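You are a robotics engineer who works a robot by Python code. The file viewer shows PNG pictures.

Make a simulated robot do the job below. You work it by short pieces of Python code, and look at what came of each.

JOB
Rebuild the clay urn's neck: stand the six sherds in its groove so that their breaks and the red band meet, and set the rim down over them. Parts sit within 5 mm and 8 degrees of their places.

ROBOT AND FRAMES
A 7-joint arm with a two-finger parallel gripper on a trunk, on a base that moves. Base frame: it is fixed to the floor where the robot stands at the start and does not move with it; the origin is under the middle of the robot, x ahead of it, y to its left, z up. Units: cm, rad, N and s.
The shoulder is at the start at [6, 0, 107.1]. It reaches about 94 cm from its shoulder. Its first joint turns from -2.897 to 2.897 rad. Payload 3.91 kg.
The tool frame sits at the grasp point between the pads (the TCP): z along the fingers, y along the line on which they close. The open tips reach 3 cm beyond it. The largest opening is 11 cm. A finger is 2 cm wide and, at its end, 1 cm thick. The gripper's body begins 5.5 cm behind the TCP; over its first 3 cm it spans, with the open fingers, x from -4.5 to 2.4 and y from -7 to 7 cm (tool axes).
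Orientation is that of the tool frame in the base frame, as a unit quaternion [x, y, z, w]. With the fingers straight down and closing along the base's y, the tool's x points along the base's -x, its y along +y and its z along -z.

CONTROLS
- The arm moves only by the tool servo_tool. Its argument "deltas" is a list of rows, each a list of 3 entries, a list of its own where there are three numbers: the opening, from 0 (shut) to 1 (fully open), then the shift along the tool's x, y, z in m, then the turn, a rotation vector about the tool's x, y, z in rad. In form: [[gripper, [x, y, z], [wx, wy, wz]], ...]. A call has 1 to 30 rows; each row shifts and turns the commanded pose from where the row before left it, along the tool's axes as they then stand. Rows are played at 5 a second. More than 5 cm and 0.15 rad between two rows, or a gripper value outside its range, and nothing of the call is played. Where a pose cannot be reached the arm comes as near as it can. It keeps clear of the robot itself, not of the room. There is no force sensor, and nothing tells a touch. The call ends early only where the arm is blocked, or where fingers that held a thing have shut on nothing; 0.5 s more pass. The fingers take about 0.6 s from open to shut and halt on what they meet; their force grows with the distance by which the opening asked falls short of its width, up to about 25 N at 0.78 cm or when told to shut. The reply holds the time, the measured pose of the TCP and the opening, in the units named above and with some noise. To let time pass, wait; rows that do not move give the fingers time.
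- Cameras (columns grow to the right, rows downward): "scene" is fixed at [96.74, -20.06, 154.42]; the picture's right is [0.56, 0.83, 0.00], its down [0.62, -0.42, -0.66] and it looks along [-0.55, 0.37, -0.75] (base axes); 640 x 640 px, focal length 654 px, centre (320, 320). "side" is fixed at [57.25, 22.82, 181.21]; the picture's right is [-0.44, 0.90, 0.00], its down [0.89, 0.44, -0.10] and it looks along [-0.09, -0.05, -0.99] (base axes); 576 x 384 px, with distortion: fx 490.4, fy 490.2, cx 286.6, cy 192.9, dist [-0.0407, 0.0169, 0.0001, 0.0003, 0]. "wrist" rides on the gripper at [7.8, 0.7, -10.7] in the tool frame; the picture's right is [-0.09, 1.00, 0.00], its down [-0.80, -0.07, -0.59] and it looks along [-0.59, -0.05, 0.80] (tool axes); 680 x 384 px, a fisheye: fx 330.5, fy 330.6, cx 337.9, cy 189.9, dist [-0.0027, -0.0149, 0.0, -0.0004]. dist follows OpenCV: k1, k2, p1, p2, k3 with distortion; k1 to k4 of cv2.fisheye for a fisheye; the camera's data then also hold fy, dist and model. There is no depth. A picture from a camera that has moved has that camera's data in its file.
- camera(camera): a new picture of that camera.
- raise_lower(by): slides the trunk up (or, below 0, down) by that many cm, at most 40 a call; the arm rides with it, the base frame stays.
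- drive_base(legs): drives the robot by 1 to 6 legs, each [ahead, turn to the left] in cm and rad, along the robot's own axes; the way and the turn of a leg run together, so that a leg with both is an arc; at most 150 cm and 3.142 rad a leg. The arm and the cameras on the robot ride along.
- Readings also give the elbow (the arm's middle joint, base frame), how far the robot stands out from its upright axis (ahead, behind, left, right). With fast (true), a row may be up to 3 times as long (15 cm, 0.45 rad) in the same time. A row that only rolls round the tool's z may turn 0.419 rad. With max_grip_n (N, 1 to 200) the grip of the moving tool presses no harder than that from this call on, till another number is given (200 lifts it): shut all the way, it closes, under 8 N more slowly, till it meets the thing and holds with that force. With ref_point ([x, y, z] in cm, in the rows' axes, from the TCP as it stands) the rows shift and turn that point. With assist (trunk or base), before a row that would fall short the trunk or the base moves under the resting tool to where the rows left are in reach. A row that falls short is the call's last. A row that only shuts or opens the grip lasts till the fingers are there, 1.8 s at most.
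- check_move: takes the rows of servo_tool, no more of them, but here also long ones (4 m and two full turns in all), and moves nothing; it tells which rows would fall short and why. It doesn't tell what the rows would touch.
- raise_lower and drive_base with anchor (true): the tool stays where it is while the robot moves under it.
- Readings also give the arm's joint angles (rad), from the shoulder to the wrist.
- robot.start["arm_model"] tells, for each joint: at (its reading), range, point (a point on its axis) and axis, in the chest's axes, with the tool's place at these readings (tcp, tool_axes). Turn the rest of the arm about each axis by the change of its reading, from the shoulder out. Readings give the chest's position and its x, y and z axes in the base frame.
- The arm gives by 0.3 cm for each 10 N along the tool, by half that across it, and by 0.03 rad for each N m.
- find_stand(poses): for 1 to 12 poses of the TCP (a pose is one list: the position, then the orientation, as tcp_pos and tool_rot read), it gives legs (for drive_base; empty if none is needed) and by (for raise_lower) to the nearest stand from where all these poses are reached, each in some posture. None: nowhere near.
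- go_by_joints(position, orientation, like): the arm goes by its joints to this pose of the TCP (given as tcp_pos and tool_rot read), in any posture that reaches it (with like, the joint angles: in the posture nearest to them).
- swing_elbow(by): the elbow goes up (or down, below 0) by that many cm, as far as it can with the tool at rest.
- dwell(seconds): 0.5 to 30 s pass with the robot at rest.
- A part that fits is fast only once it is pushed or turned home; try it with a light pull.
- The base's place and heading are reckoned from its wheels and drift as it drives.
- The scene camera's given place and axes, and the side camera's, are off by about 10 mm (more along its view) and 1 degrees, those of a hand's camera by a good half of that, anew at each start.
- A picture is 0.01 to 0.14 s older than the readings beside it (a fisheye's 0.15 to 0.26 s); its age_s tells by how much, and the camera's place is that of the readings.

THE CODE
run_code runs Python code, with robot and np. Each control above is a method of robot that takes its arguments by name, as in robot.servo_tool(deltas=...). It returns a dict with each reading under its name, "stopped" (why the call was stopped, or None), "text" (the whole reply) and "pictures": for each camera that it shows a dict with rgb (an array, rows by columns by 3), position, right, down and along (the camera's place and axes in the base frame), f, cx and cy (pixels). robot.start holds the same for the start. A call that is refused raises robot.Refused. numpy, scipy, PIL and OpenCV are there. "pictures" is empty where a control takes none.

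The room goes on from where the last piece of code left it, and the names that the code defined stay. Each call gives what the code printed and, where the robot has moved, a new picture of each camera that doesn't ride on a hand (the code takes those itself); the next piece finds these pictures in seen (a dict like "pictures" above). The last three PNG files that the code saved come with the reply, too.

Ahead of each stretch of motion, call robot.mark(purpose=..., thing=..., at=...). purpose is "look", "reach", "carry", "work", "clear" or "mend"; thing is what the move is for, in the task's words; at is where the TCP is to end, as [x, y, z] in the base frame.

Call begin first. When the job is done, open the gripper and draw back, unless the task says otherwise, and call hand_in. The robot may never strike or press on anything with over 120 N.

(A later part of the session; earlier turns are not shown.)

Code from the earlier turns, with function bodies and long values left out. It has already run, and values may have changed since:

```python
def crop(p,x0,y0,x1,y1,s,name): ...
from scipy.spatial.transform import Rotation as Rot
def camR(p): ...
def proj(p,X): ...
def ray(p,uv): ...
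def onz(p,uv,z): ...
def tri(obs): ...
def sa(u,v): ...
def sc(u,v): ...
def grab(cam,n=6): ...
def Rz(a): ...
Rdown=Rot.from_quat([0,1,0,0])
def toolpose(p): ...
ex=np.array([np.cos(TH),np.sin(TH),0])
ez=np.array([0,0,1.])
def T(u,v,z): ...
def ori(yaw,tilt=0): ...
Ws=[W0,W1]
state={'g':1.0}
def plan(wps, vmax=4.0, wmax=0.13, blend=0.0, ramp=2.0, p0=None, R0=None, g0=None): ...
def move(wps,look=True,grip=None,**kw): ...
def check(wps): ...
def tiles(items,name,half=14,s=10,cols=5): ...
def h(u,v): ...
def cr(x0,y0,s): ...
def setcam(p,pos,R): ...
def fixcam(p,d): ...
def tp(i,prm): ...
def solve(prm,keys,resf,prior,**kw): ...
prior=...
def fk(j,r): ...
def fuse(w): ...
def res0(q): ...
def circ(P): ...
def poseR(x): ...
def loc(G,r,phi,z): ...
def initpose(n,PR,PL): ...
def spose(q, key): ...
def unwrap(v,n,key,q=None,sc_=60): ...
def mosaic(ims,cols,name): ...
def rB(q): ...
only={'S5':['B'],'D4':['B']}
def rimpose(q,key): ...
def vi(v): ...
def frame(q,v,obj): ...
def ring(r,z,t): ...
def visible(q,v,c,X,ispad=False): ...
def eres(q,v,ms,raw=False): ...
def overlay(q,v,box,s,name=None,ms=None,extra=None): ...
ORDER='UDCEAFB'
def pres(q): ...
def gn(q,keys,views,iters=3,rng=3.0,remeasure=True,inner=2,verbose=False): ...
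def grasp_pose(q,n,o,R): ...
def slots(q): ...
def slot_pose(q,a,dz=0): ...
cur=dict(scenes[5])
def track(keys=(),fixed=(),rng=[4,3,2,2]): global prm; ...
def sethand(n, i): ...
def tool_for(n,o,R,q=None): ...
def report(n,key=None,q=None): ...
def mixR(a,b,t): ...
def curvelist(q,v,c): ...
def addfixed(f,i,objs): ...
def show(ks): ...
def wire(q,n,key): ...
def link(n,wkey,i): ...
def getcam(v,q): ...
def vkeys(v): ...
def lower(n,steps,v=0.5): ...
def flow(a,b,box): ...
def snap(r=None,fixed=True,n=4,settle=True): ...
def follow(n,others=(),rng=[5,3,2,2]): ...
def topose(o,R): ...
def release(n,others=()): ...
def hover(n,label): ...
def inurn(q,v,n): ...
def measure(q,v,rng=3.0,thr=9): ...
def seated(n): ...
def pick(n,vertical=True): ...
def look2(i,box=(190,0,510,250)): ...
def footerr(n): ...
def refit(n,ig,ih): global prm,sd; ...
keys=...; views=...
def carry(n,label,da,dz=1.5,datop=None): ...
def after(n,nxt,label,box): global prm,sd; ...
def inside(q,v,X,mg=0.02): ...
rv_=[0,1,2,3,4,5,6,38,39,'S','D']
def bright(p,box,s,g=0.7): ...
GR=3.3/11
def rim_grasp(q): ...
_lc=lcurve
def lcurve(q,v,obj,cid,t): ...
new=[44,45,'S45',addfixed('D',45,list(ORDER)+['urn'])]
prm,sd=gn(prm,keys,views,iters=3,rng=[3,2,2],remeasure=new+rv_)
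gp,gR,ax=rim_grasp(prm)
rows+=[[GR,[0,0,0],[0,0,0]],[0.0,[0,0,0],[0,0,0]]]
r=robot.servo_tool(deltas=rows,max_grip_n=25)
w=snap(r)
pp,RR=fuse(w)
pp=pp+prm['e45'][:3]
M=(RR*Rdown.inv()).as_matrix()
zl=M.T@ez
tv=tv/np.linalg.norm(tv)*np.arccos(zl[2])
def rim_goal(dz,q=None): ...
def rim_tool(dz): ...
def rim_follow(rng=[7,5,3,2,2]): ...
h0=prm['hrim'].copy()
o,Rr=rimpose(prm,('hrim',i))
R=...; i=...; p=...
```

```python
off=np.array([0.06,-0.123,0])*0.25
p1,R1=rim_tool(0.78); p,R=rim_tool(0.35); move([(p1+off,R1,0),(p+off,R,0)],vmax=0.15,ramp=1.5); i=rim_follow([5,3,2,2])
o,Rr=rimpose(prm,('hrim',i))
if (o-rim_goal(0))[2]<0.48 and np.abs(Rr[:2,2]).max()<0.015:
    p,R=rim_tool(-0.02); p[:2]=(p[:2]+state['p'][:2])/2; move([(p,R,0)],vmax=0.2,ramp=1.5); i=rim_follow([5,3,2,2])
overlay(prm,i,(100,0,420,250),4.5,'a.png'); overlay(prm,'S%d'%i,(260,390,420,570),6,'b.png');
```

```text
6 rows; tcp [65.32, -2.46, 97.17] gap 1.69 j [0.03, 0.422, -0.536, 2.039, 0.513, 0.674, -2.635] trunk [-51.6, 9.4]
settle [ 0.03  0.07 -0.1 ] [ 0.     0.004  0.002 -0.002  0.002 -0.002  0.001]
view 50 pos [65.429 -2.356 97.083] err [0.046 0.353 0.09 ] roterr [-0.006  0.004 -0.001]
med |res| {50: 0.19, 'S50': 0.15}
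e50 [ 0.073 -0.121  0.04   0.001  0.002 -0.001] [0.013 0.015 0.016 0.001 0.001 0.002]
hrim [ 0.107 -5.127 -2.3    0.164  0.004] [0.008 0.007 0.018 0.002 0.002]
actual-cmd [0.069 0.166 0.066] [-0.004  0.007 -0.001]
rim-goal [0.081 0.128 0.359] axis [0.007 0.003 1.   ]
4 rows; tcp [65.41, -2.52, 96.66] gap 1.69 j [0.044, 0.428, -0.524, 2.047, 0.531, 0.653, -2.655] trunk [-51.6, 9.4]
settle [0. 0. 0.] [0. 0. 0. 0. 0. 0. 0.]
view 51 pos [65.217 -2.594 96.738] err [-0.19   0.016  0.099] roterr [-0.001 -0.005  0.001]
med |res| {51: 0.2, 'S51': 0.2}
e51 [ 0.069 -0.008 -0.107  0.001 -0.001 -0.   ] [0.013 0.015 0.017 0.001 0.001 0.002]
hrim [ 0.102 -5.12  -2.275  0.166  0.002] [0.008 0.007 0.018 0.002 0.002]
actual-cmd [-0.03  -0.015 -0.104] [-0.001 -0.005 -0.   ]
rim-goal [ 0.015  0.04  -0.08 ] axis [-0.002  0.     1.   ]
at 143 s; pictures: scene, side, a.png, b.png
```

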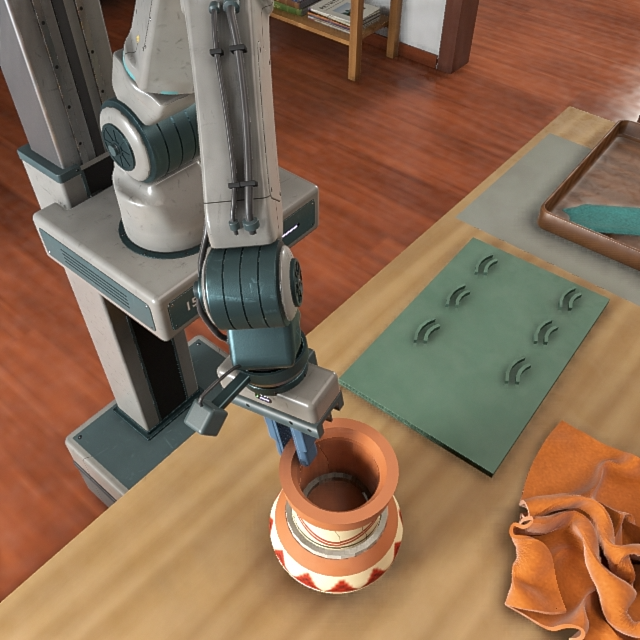

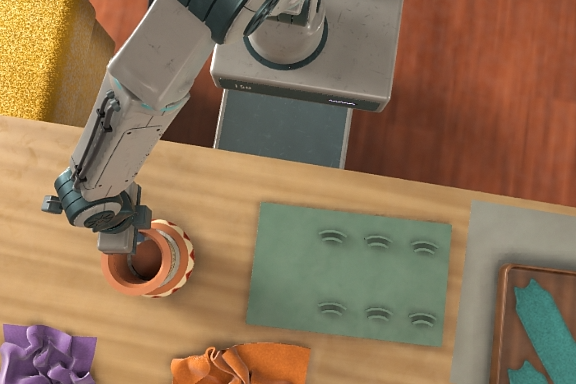

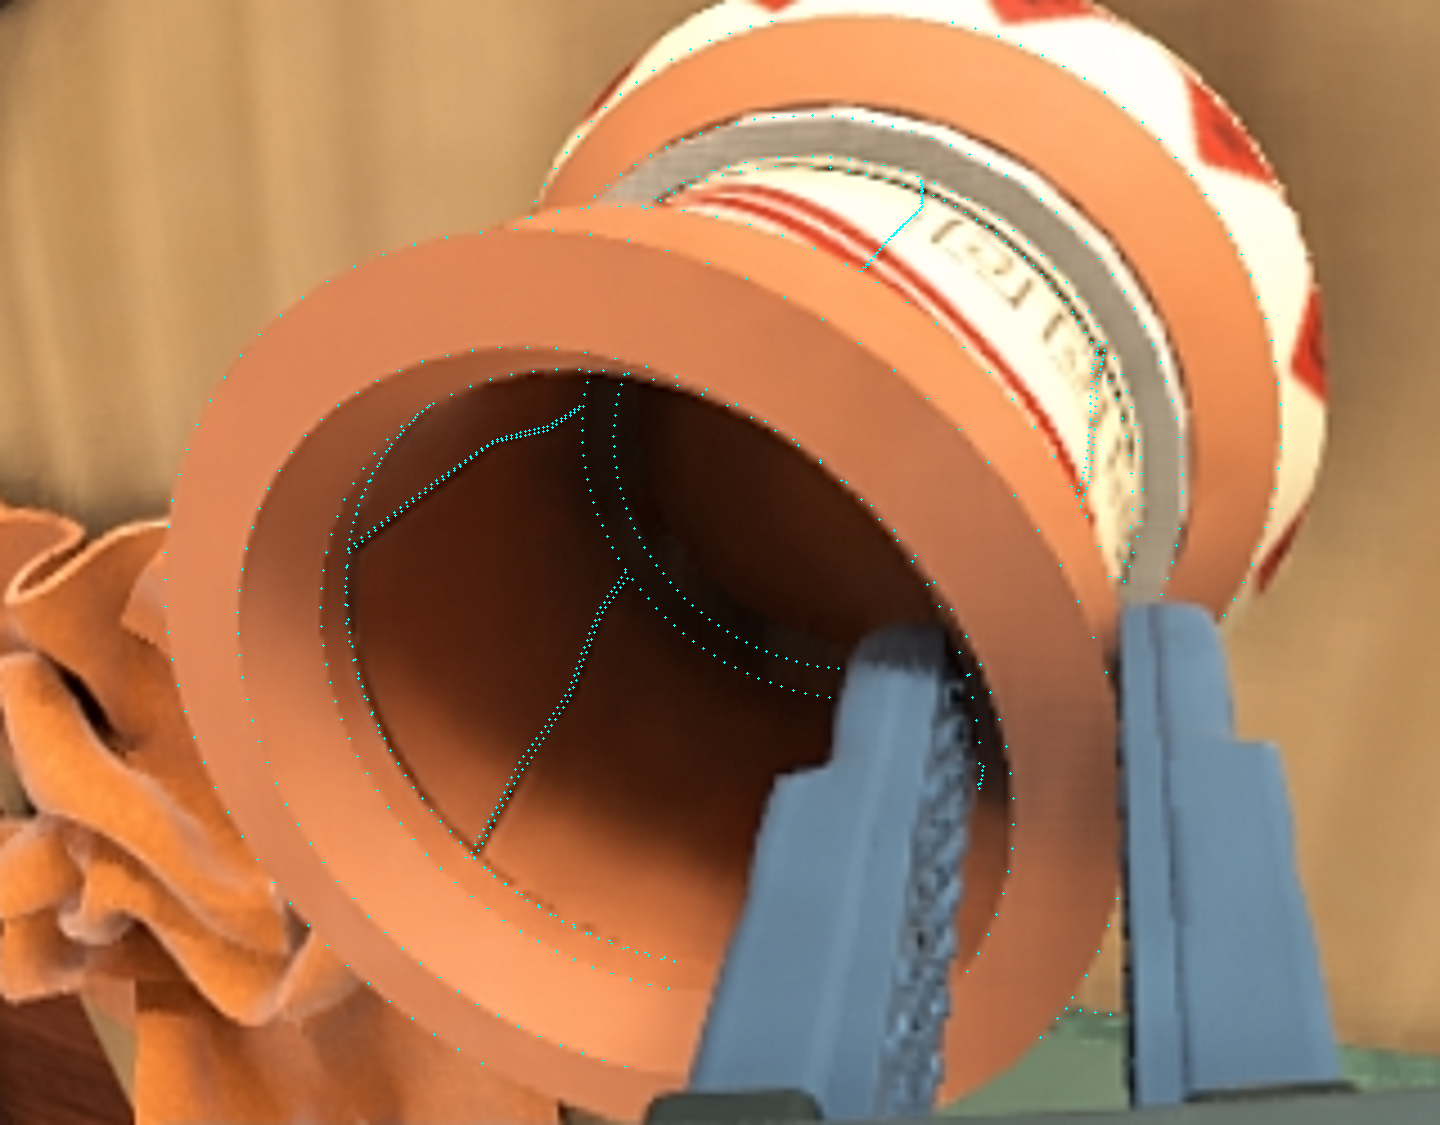

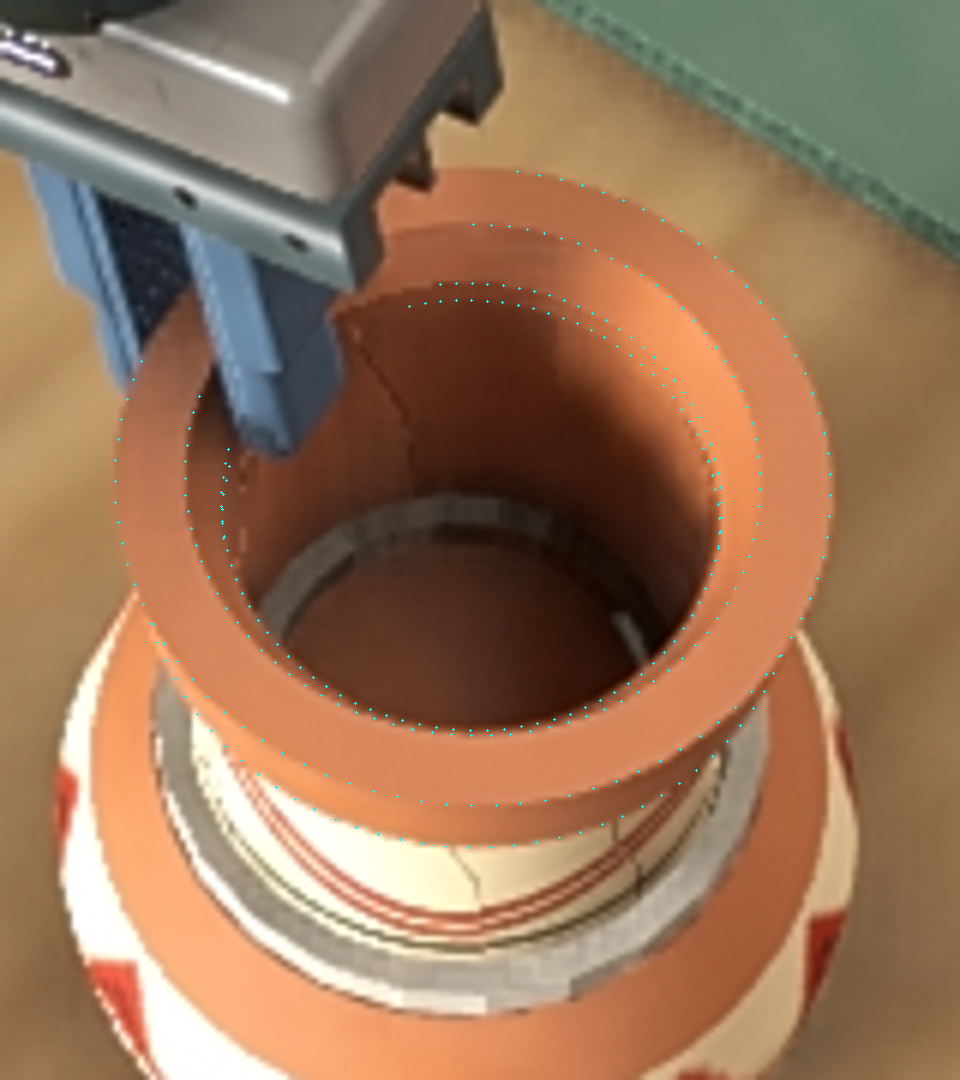

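```python
p0,R0=state['p'],state['R']; ax=-R0.apply([0,0,1])
o,Rr=rimpose(prm,('hrim',len(Ws)-1)); prm['qrim']=np.r_[o,0,0]; cur['rim']='qrim'
end=p0+11*ez-9*ex
robot.mark(purpose="clear",thing="rim",at=[float(x) for x in end])
r=robot.servo_tool(deltas=[[2.2/11,[0,0,0],[0,0,0]],[3.8/11,[0,0,0],[0,0,0]]]); state['g']=3.8/11; print(r['finger_gap'])
if r['finger_gap']>3.3:
    move([(p0+5*ax,R0,3.8/11,1.5),(end,R0,1.0)],vmax=2.5)
    i=len(Ws)-1; only['S%d'%i]=['rim']; only['D%d'%i]=['rim']
    track(['qrim'],fixed='SD',rng=[7,5,3,2,2]); print('rim-goal',prm['qrim'][:3]-rim_goal(0),'tilt deg',np.degrees(prm['qrim'][3:]))
    crop(Ws[i]['S'],255,405,415,605,6,'a.png'); overlay(prm,i,(0,0,400,250),4,'b.png'); overlay(prm,'S%d'%i,(255,405,415,605),6,'c.png')
```

```text
3.74
10 rows; tcp [56.81, -5.37, 107.69] gap 10.95 j [-0.028, 0.035, -0.642, 2.155, 0.19, 0.841, -2.459] trunk [-51.6, 9.4]
settle [0.02 0.02 0.  ] [ 0.     0.002  0.     0.     0.     0.002 -0.002]
view 52 pos [ 56.842  -5.427 107.69 ] err [0.008 0.029 0.156] roterr [ 0.001 -0.005  0.005]
med |res| {52: 0.24, 'S52': 0.17, 'D52': 0.13}
e52 [ 0.088 -0.126 -0.014  0.002  0.002 -0.002] [0.026 0.027 0.031 0.001 0.001 0.001]
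qrim [70.267 -0.217 95.241 -0.002  0.004] [0.007 0.007 0.015 0.003 0.003]
actual-cmd [ 0.061 -0.082  0.067] [ 0.003 -0.001  0.003]
rim-goal [ 0.062 -0.005  0.015] tilt deg [-0.096  0.213]
at 147 s; pictures: scene, side, a.png, b.png, c.png
```

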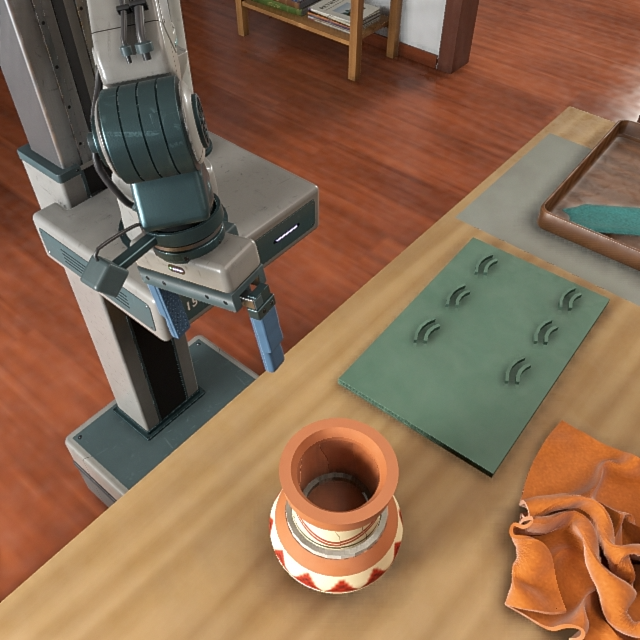

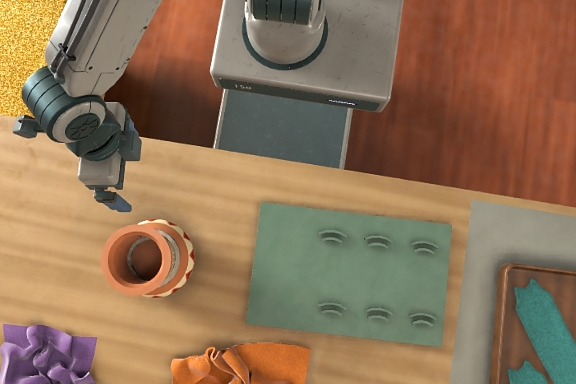

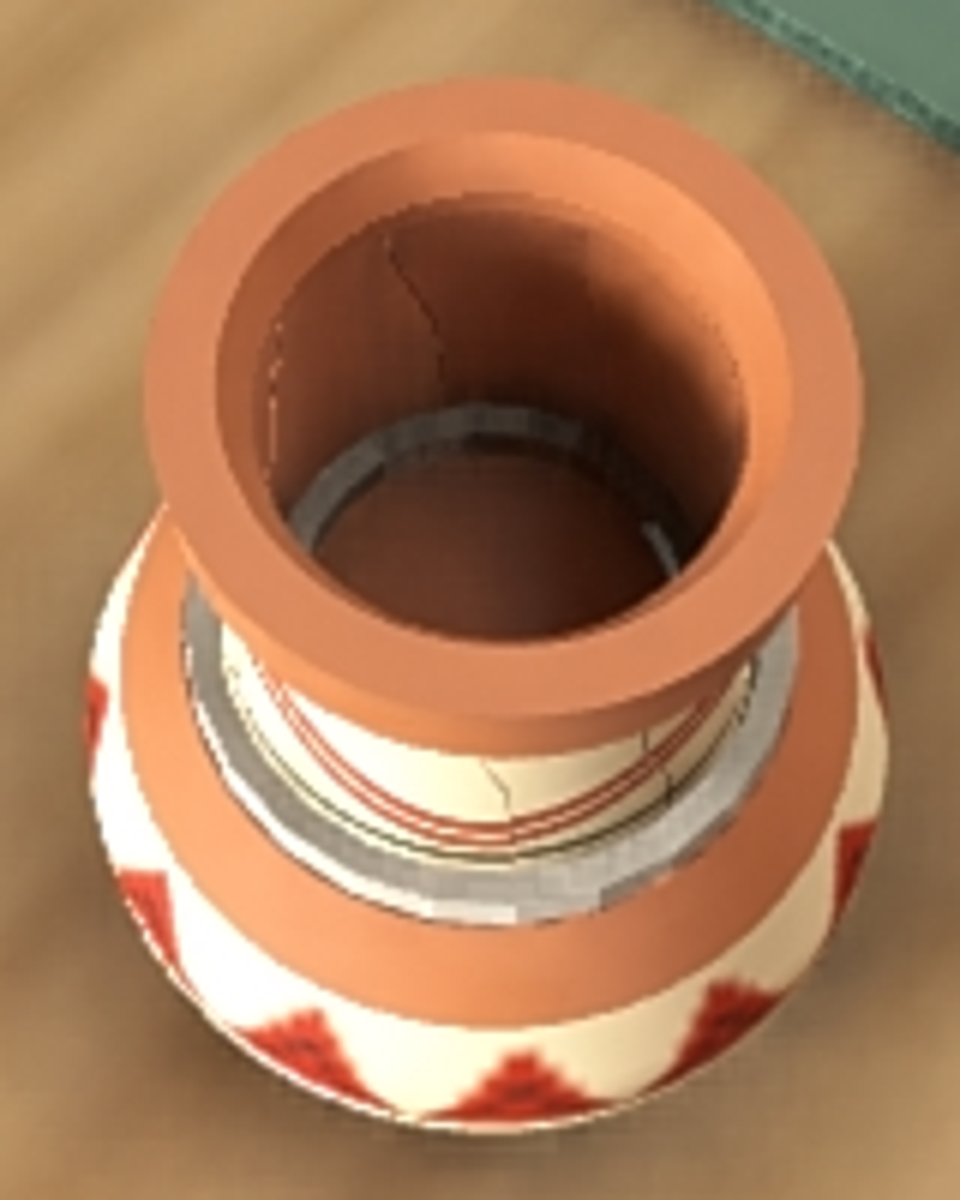

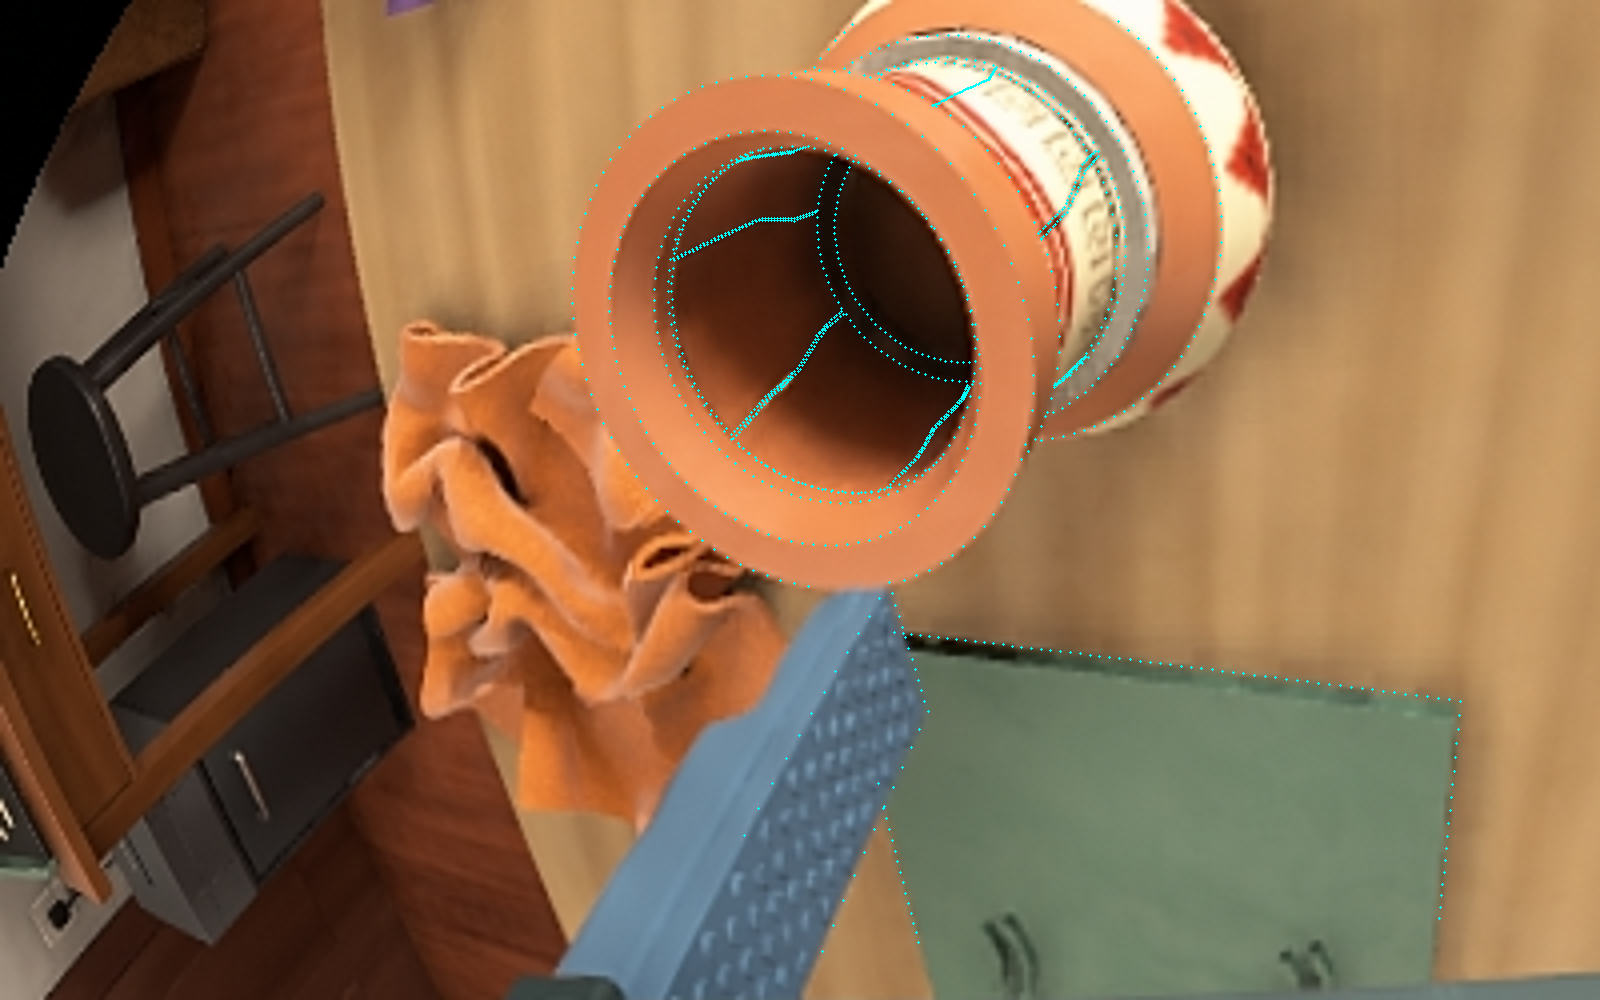

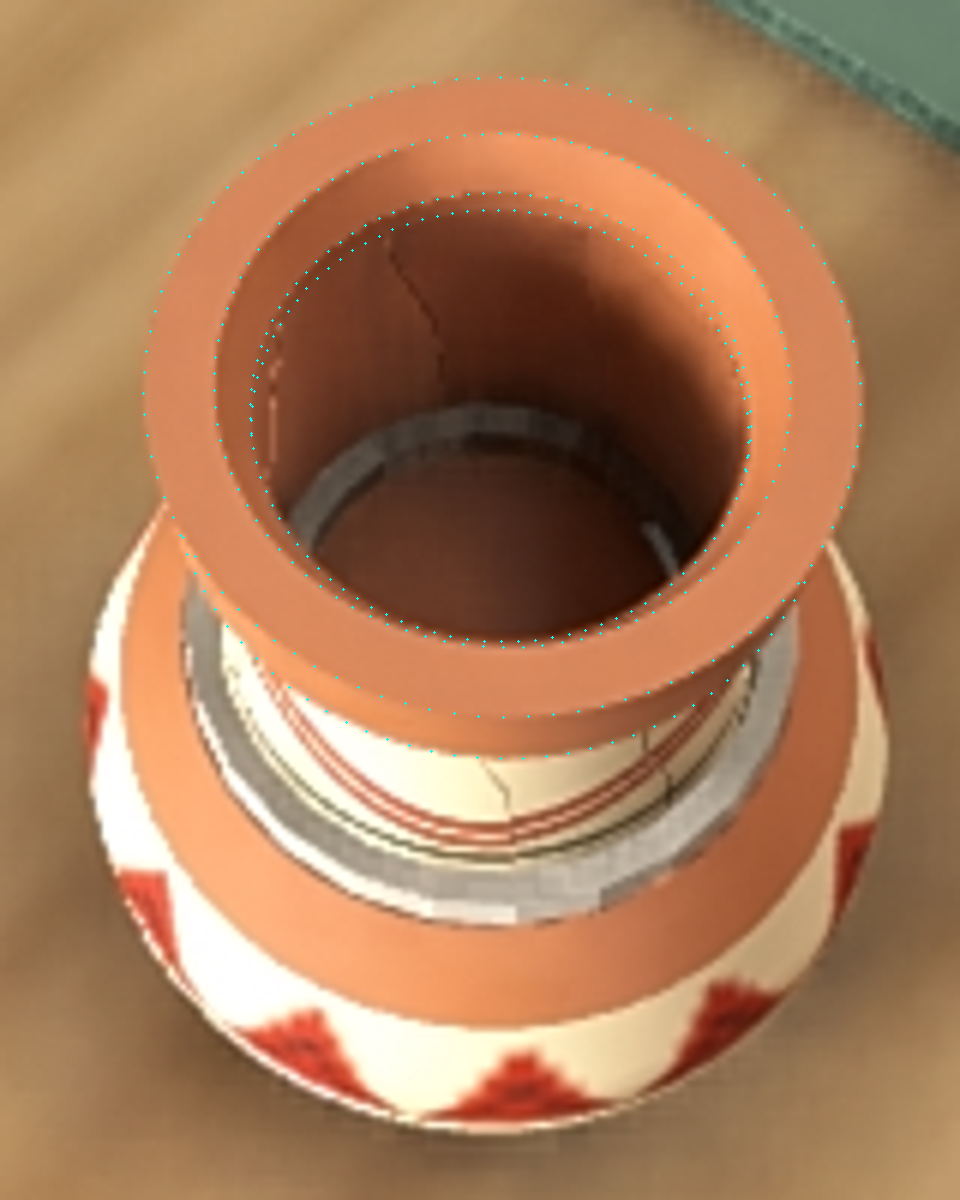

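Request:
hand_in()

```text
Handed in.
```

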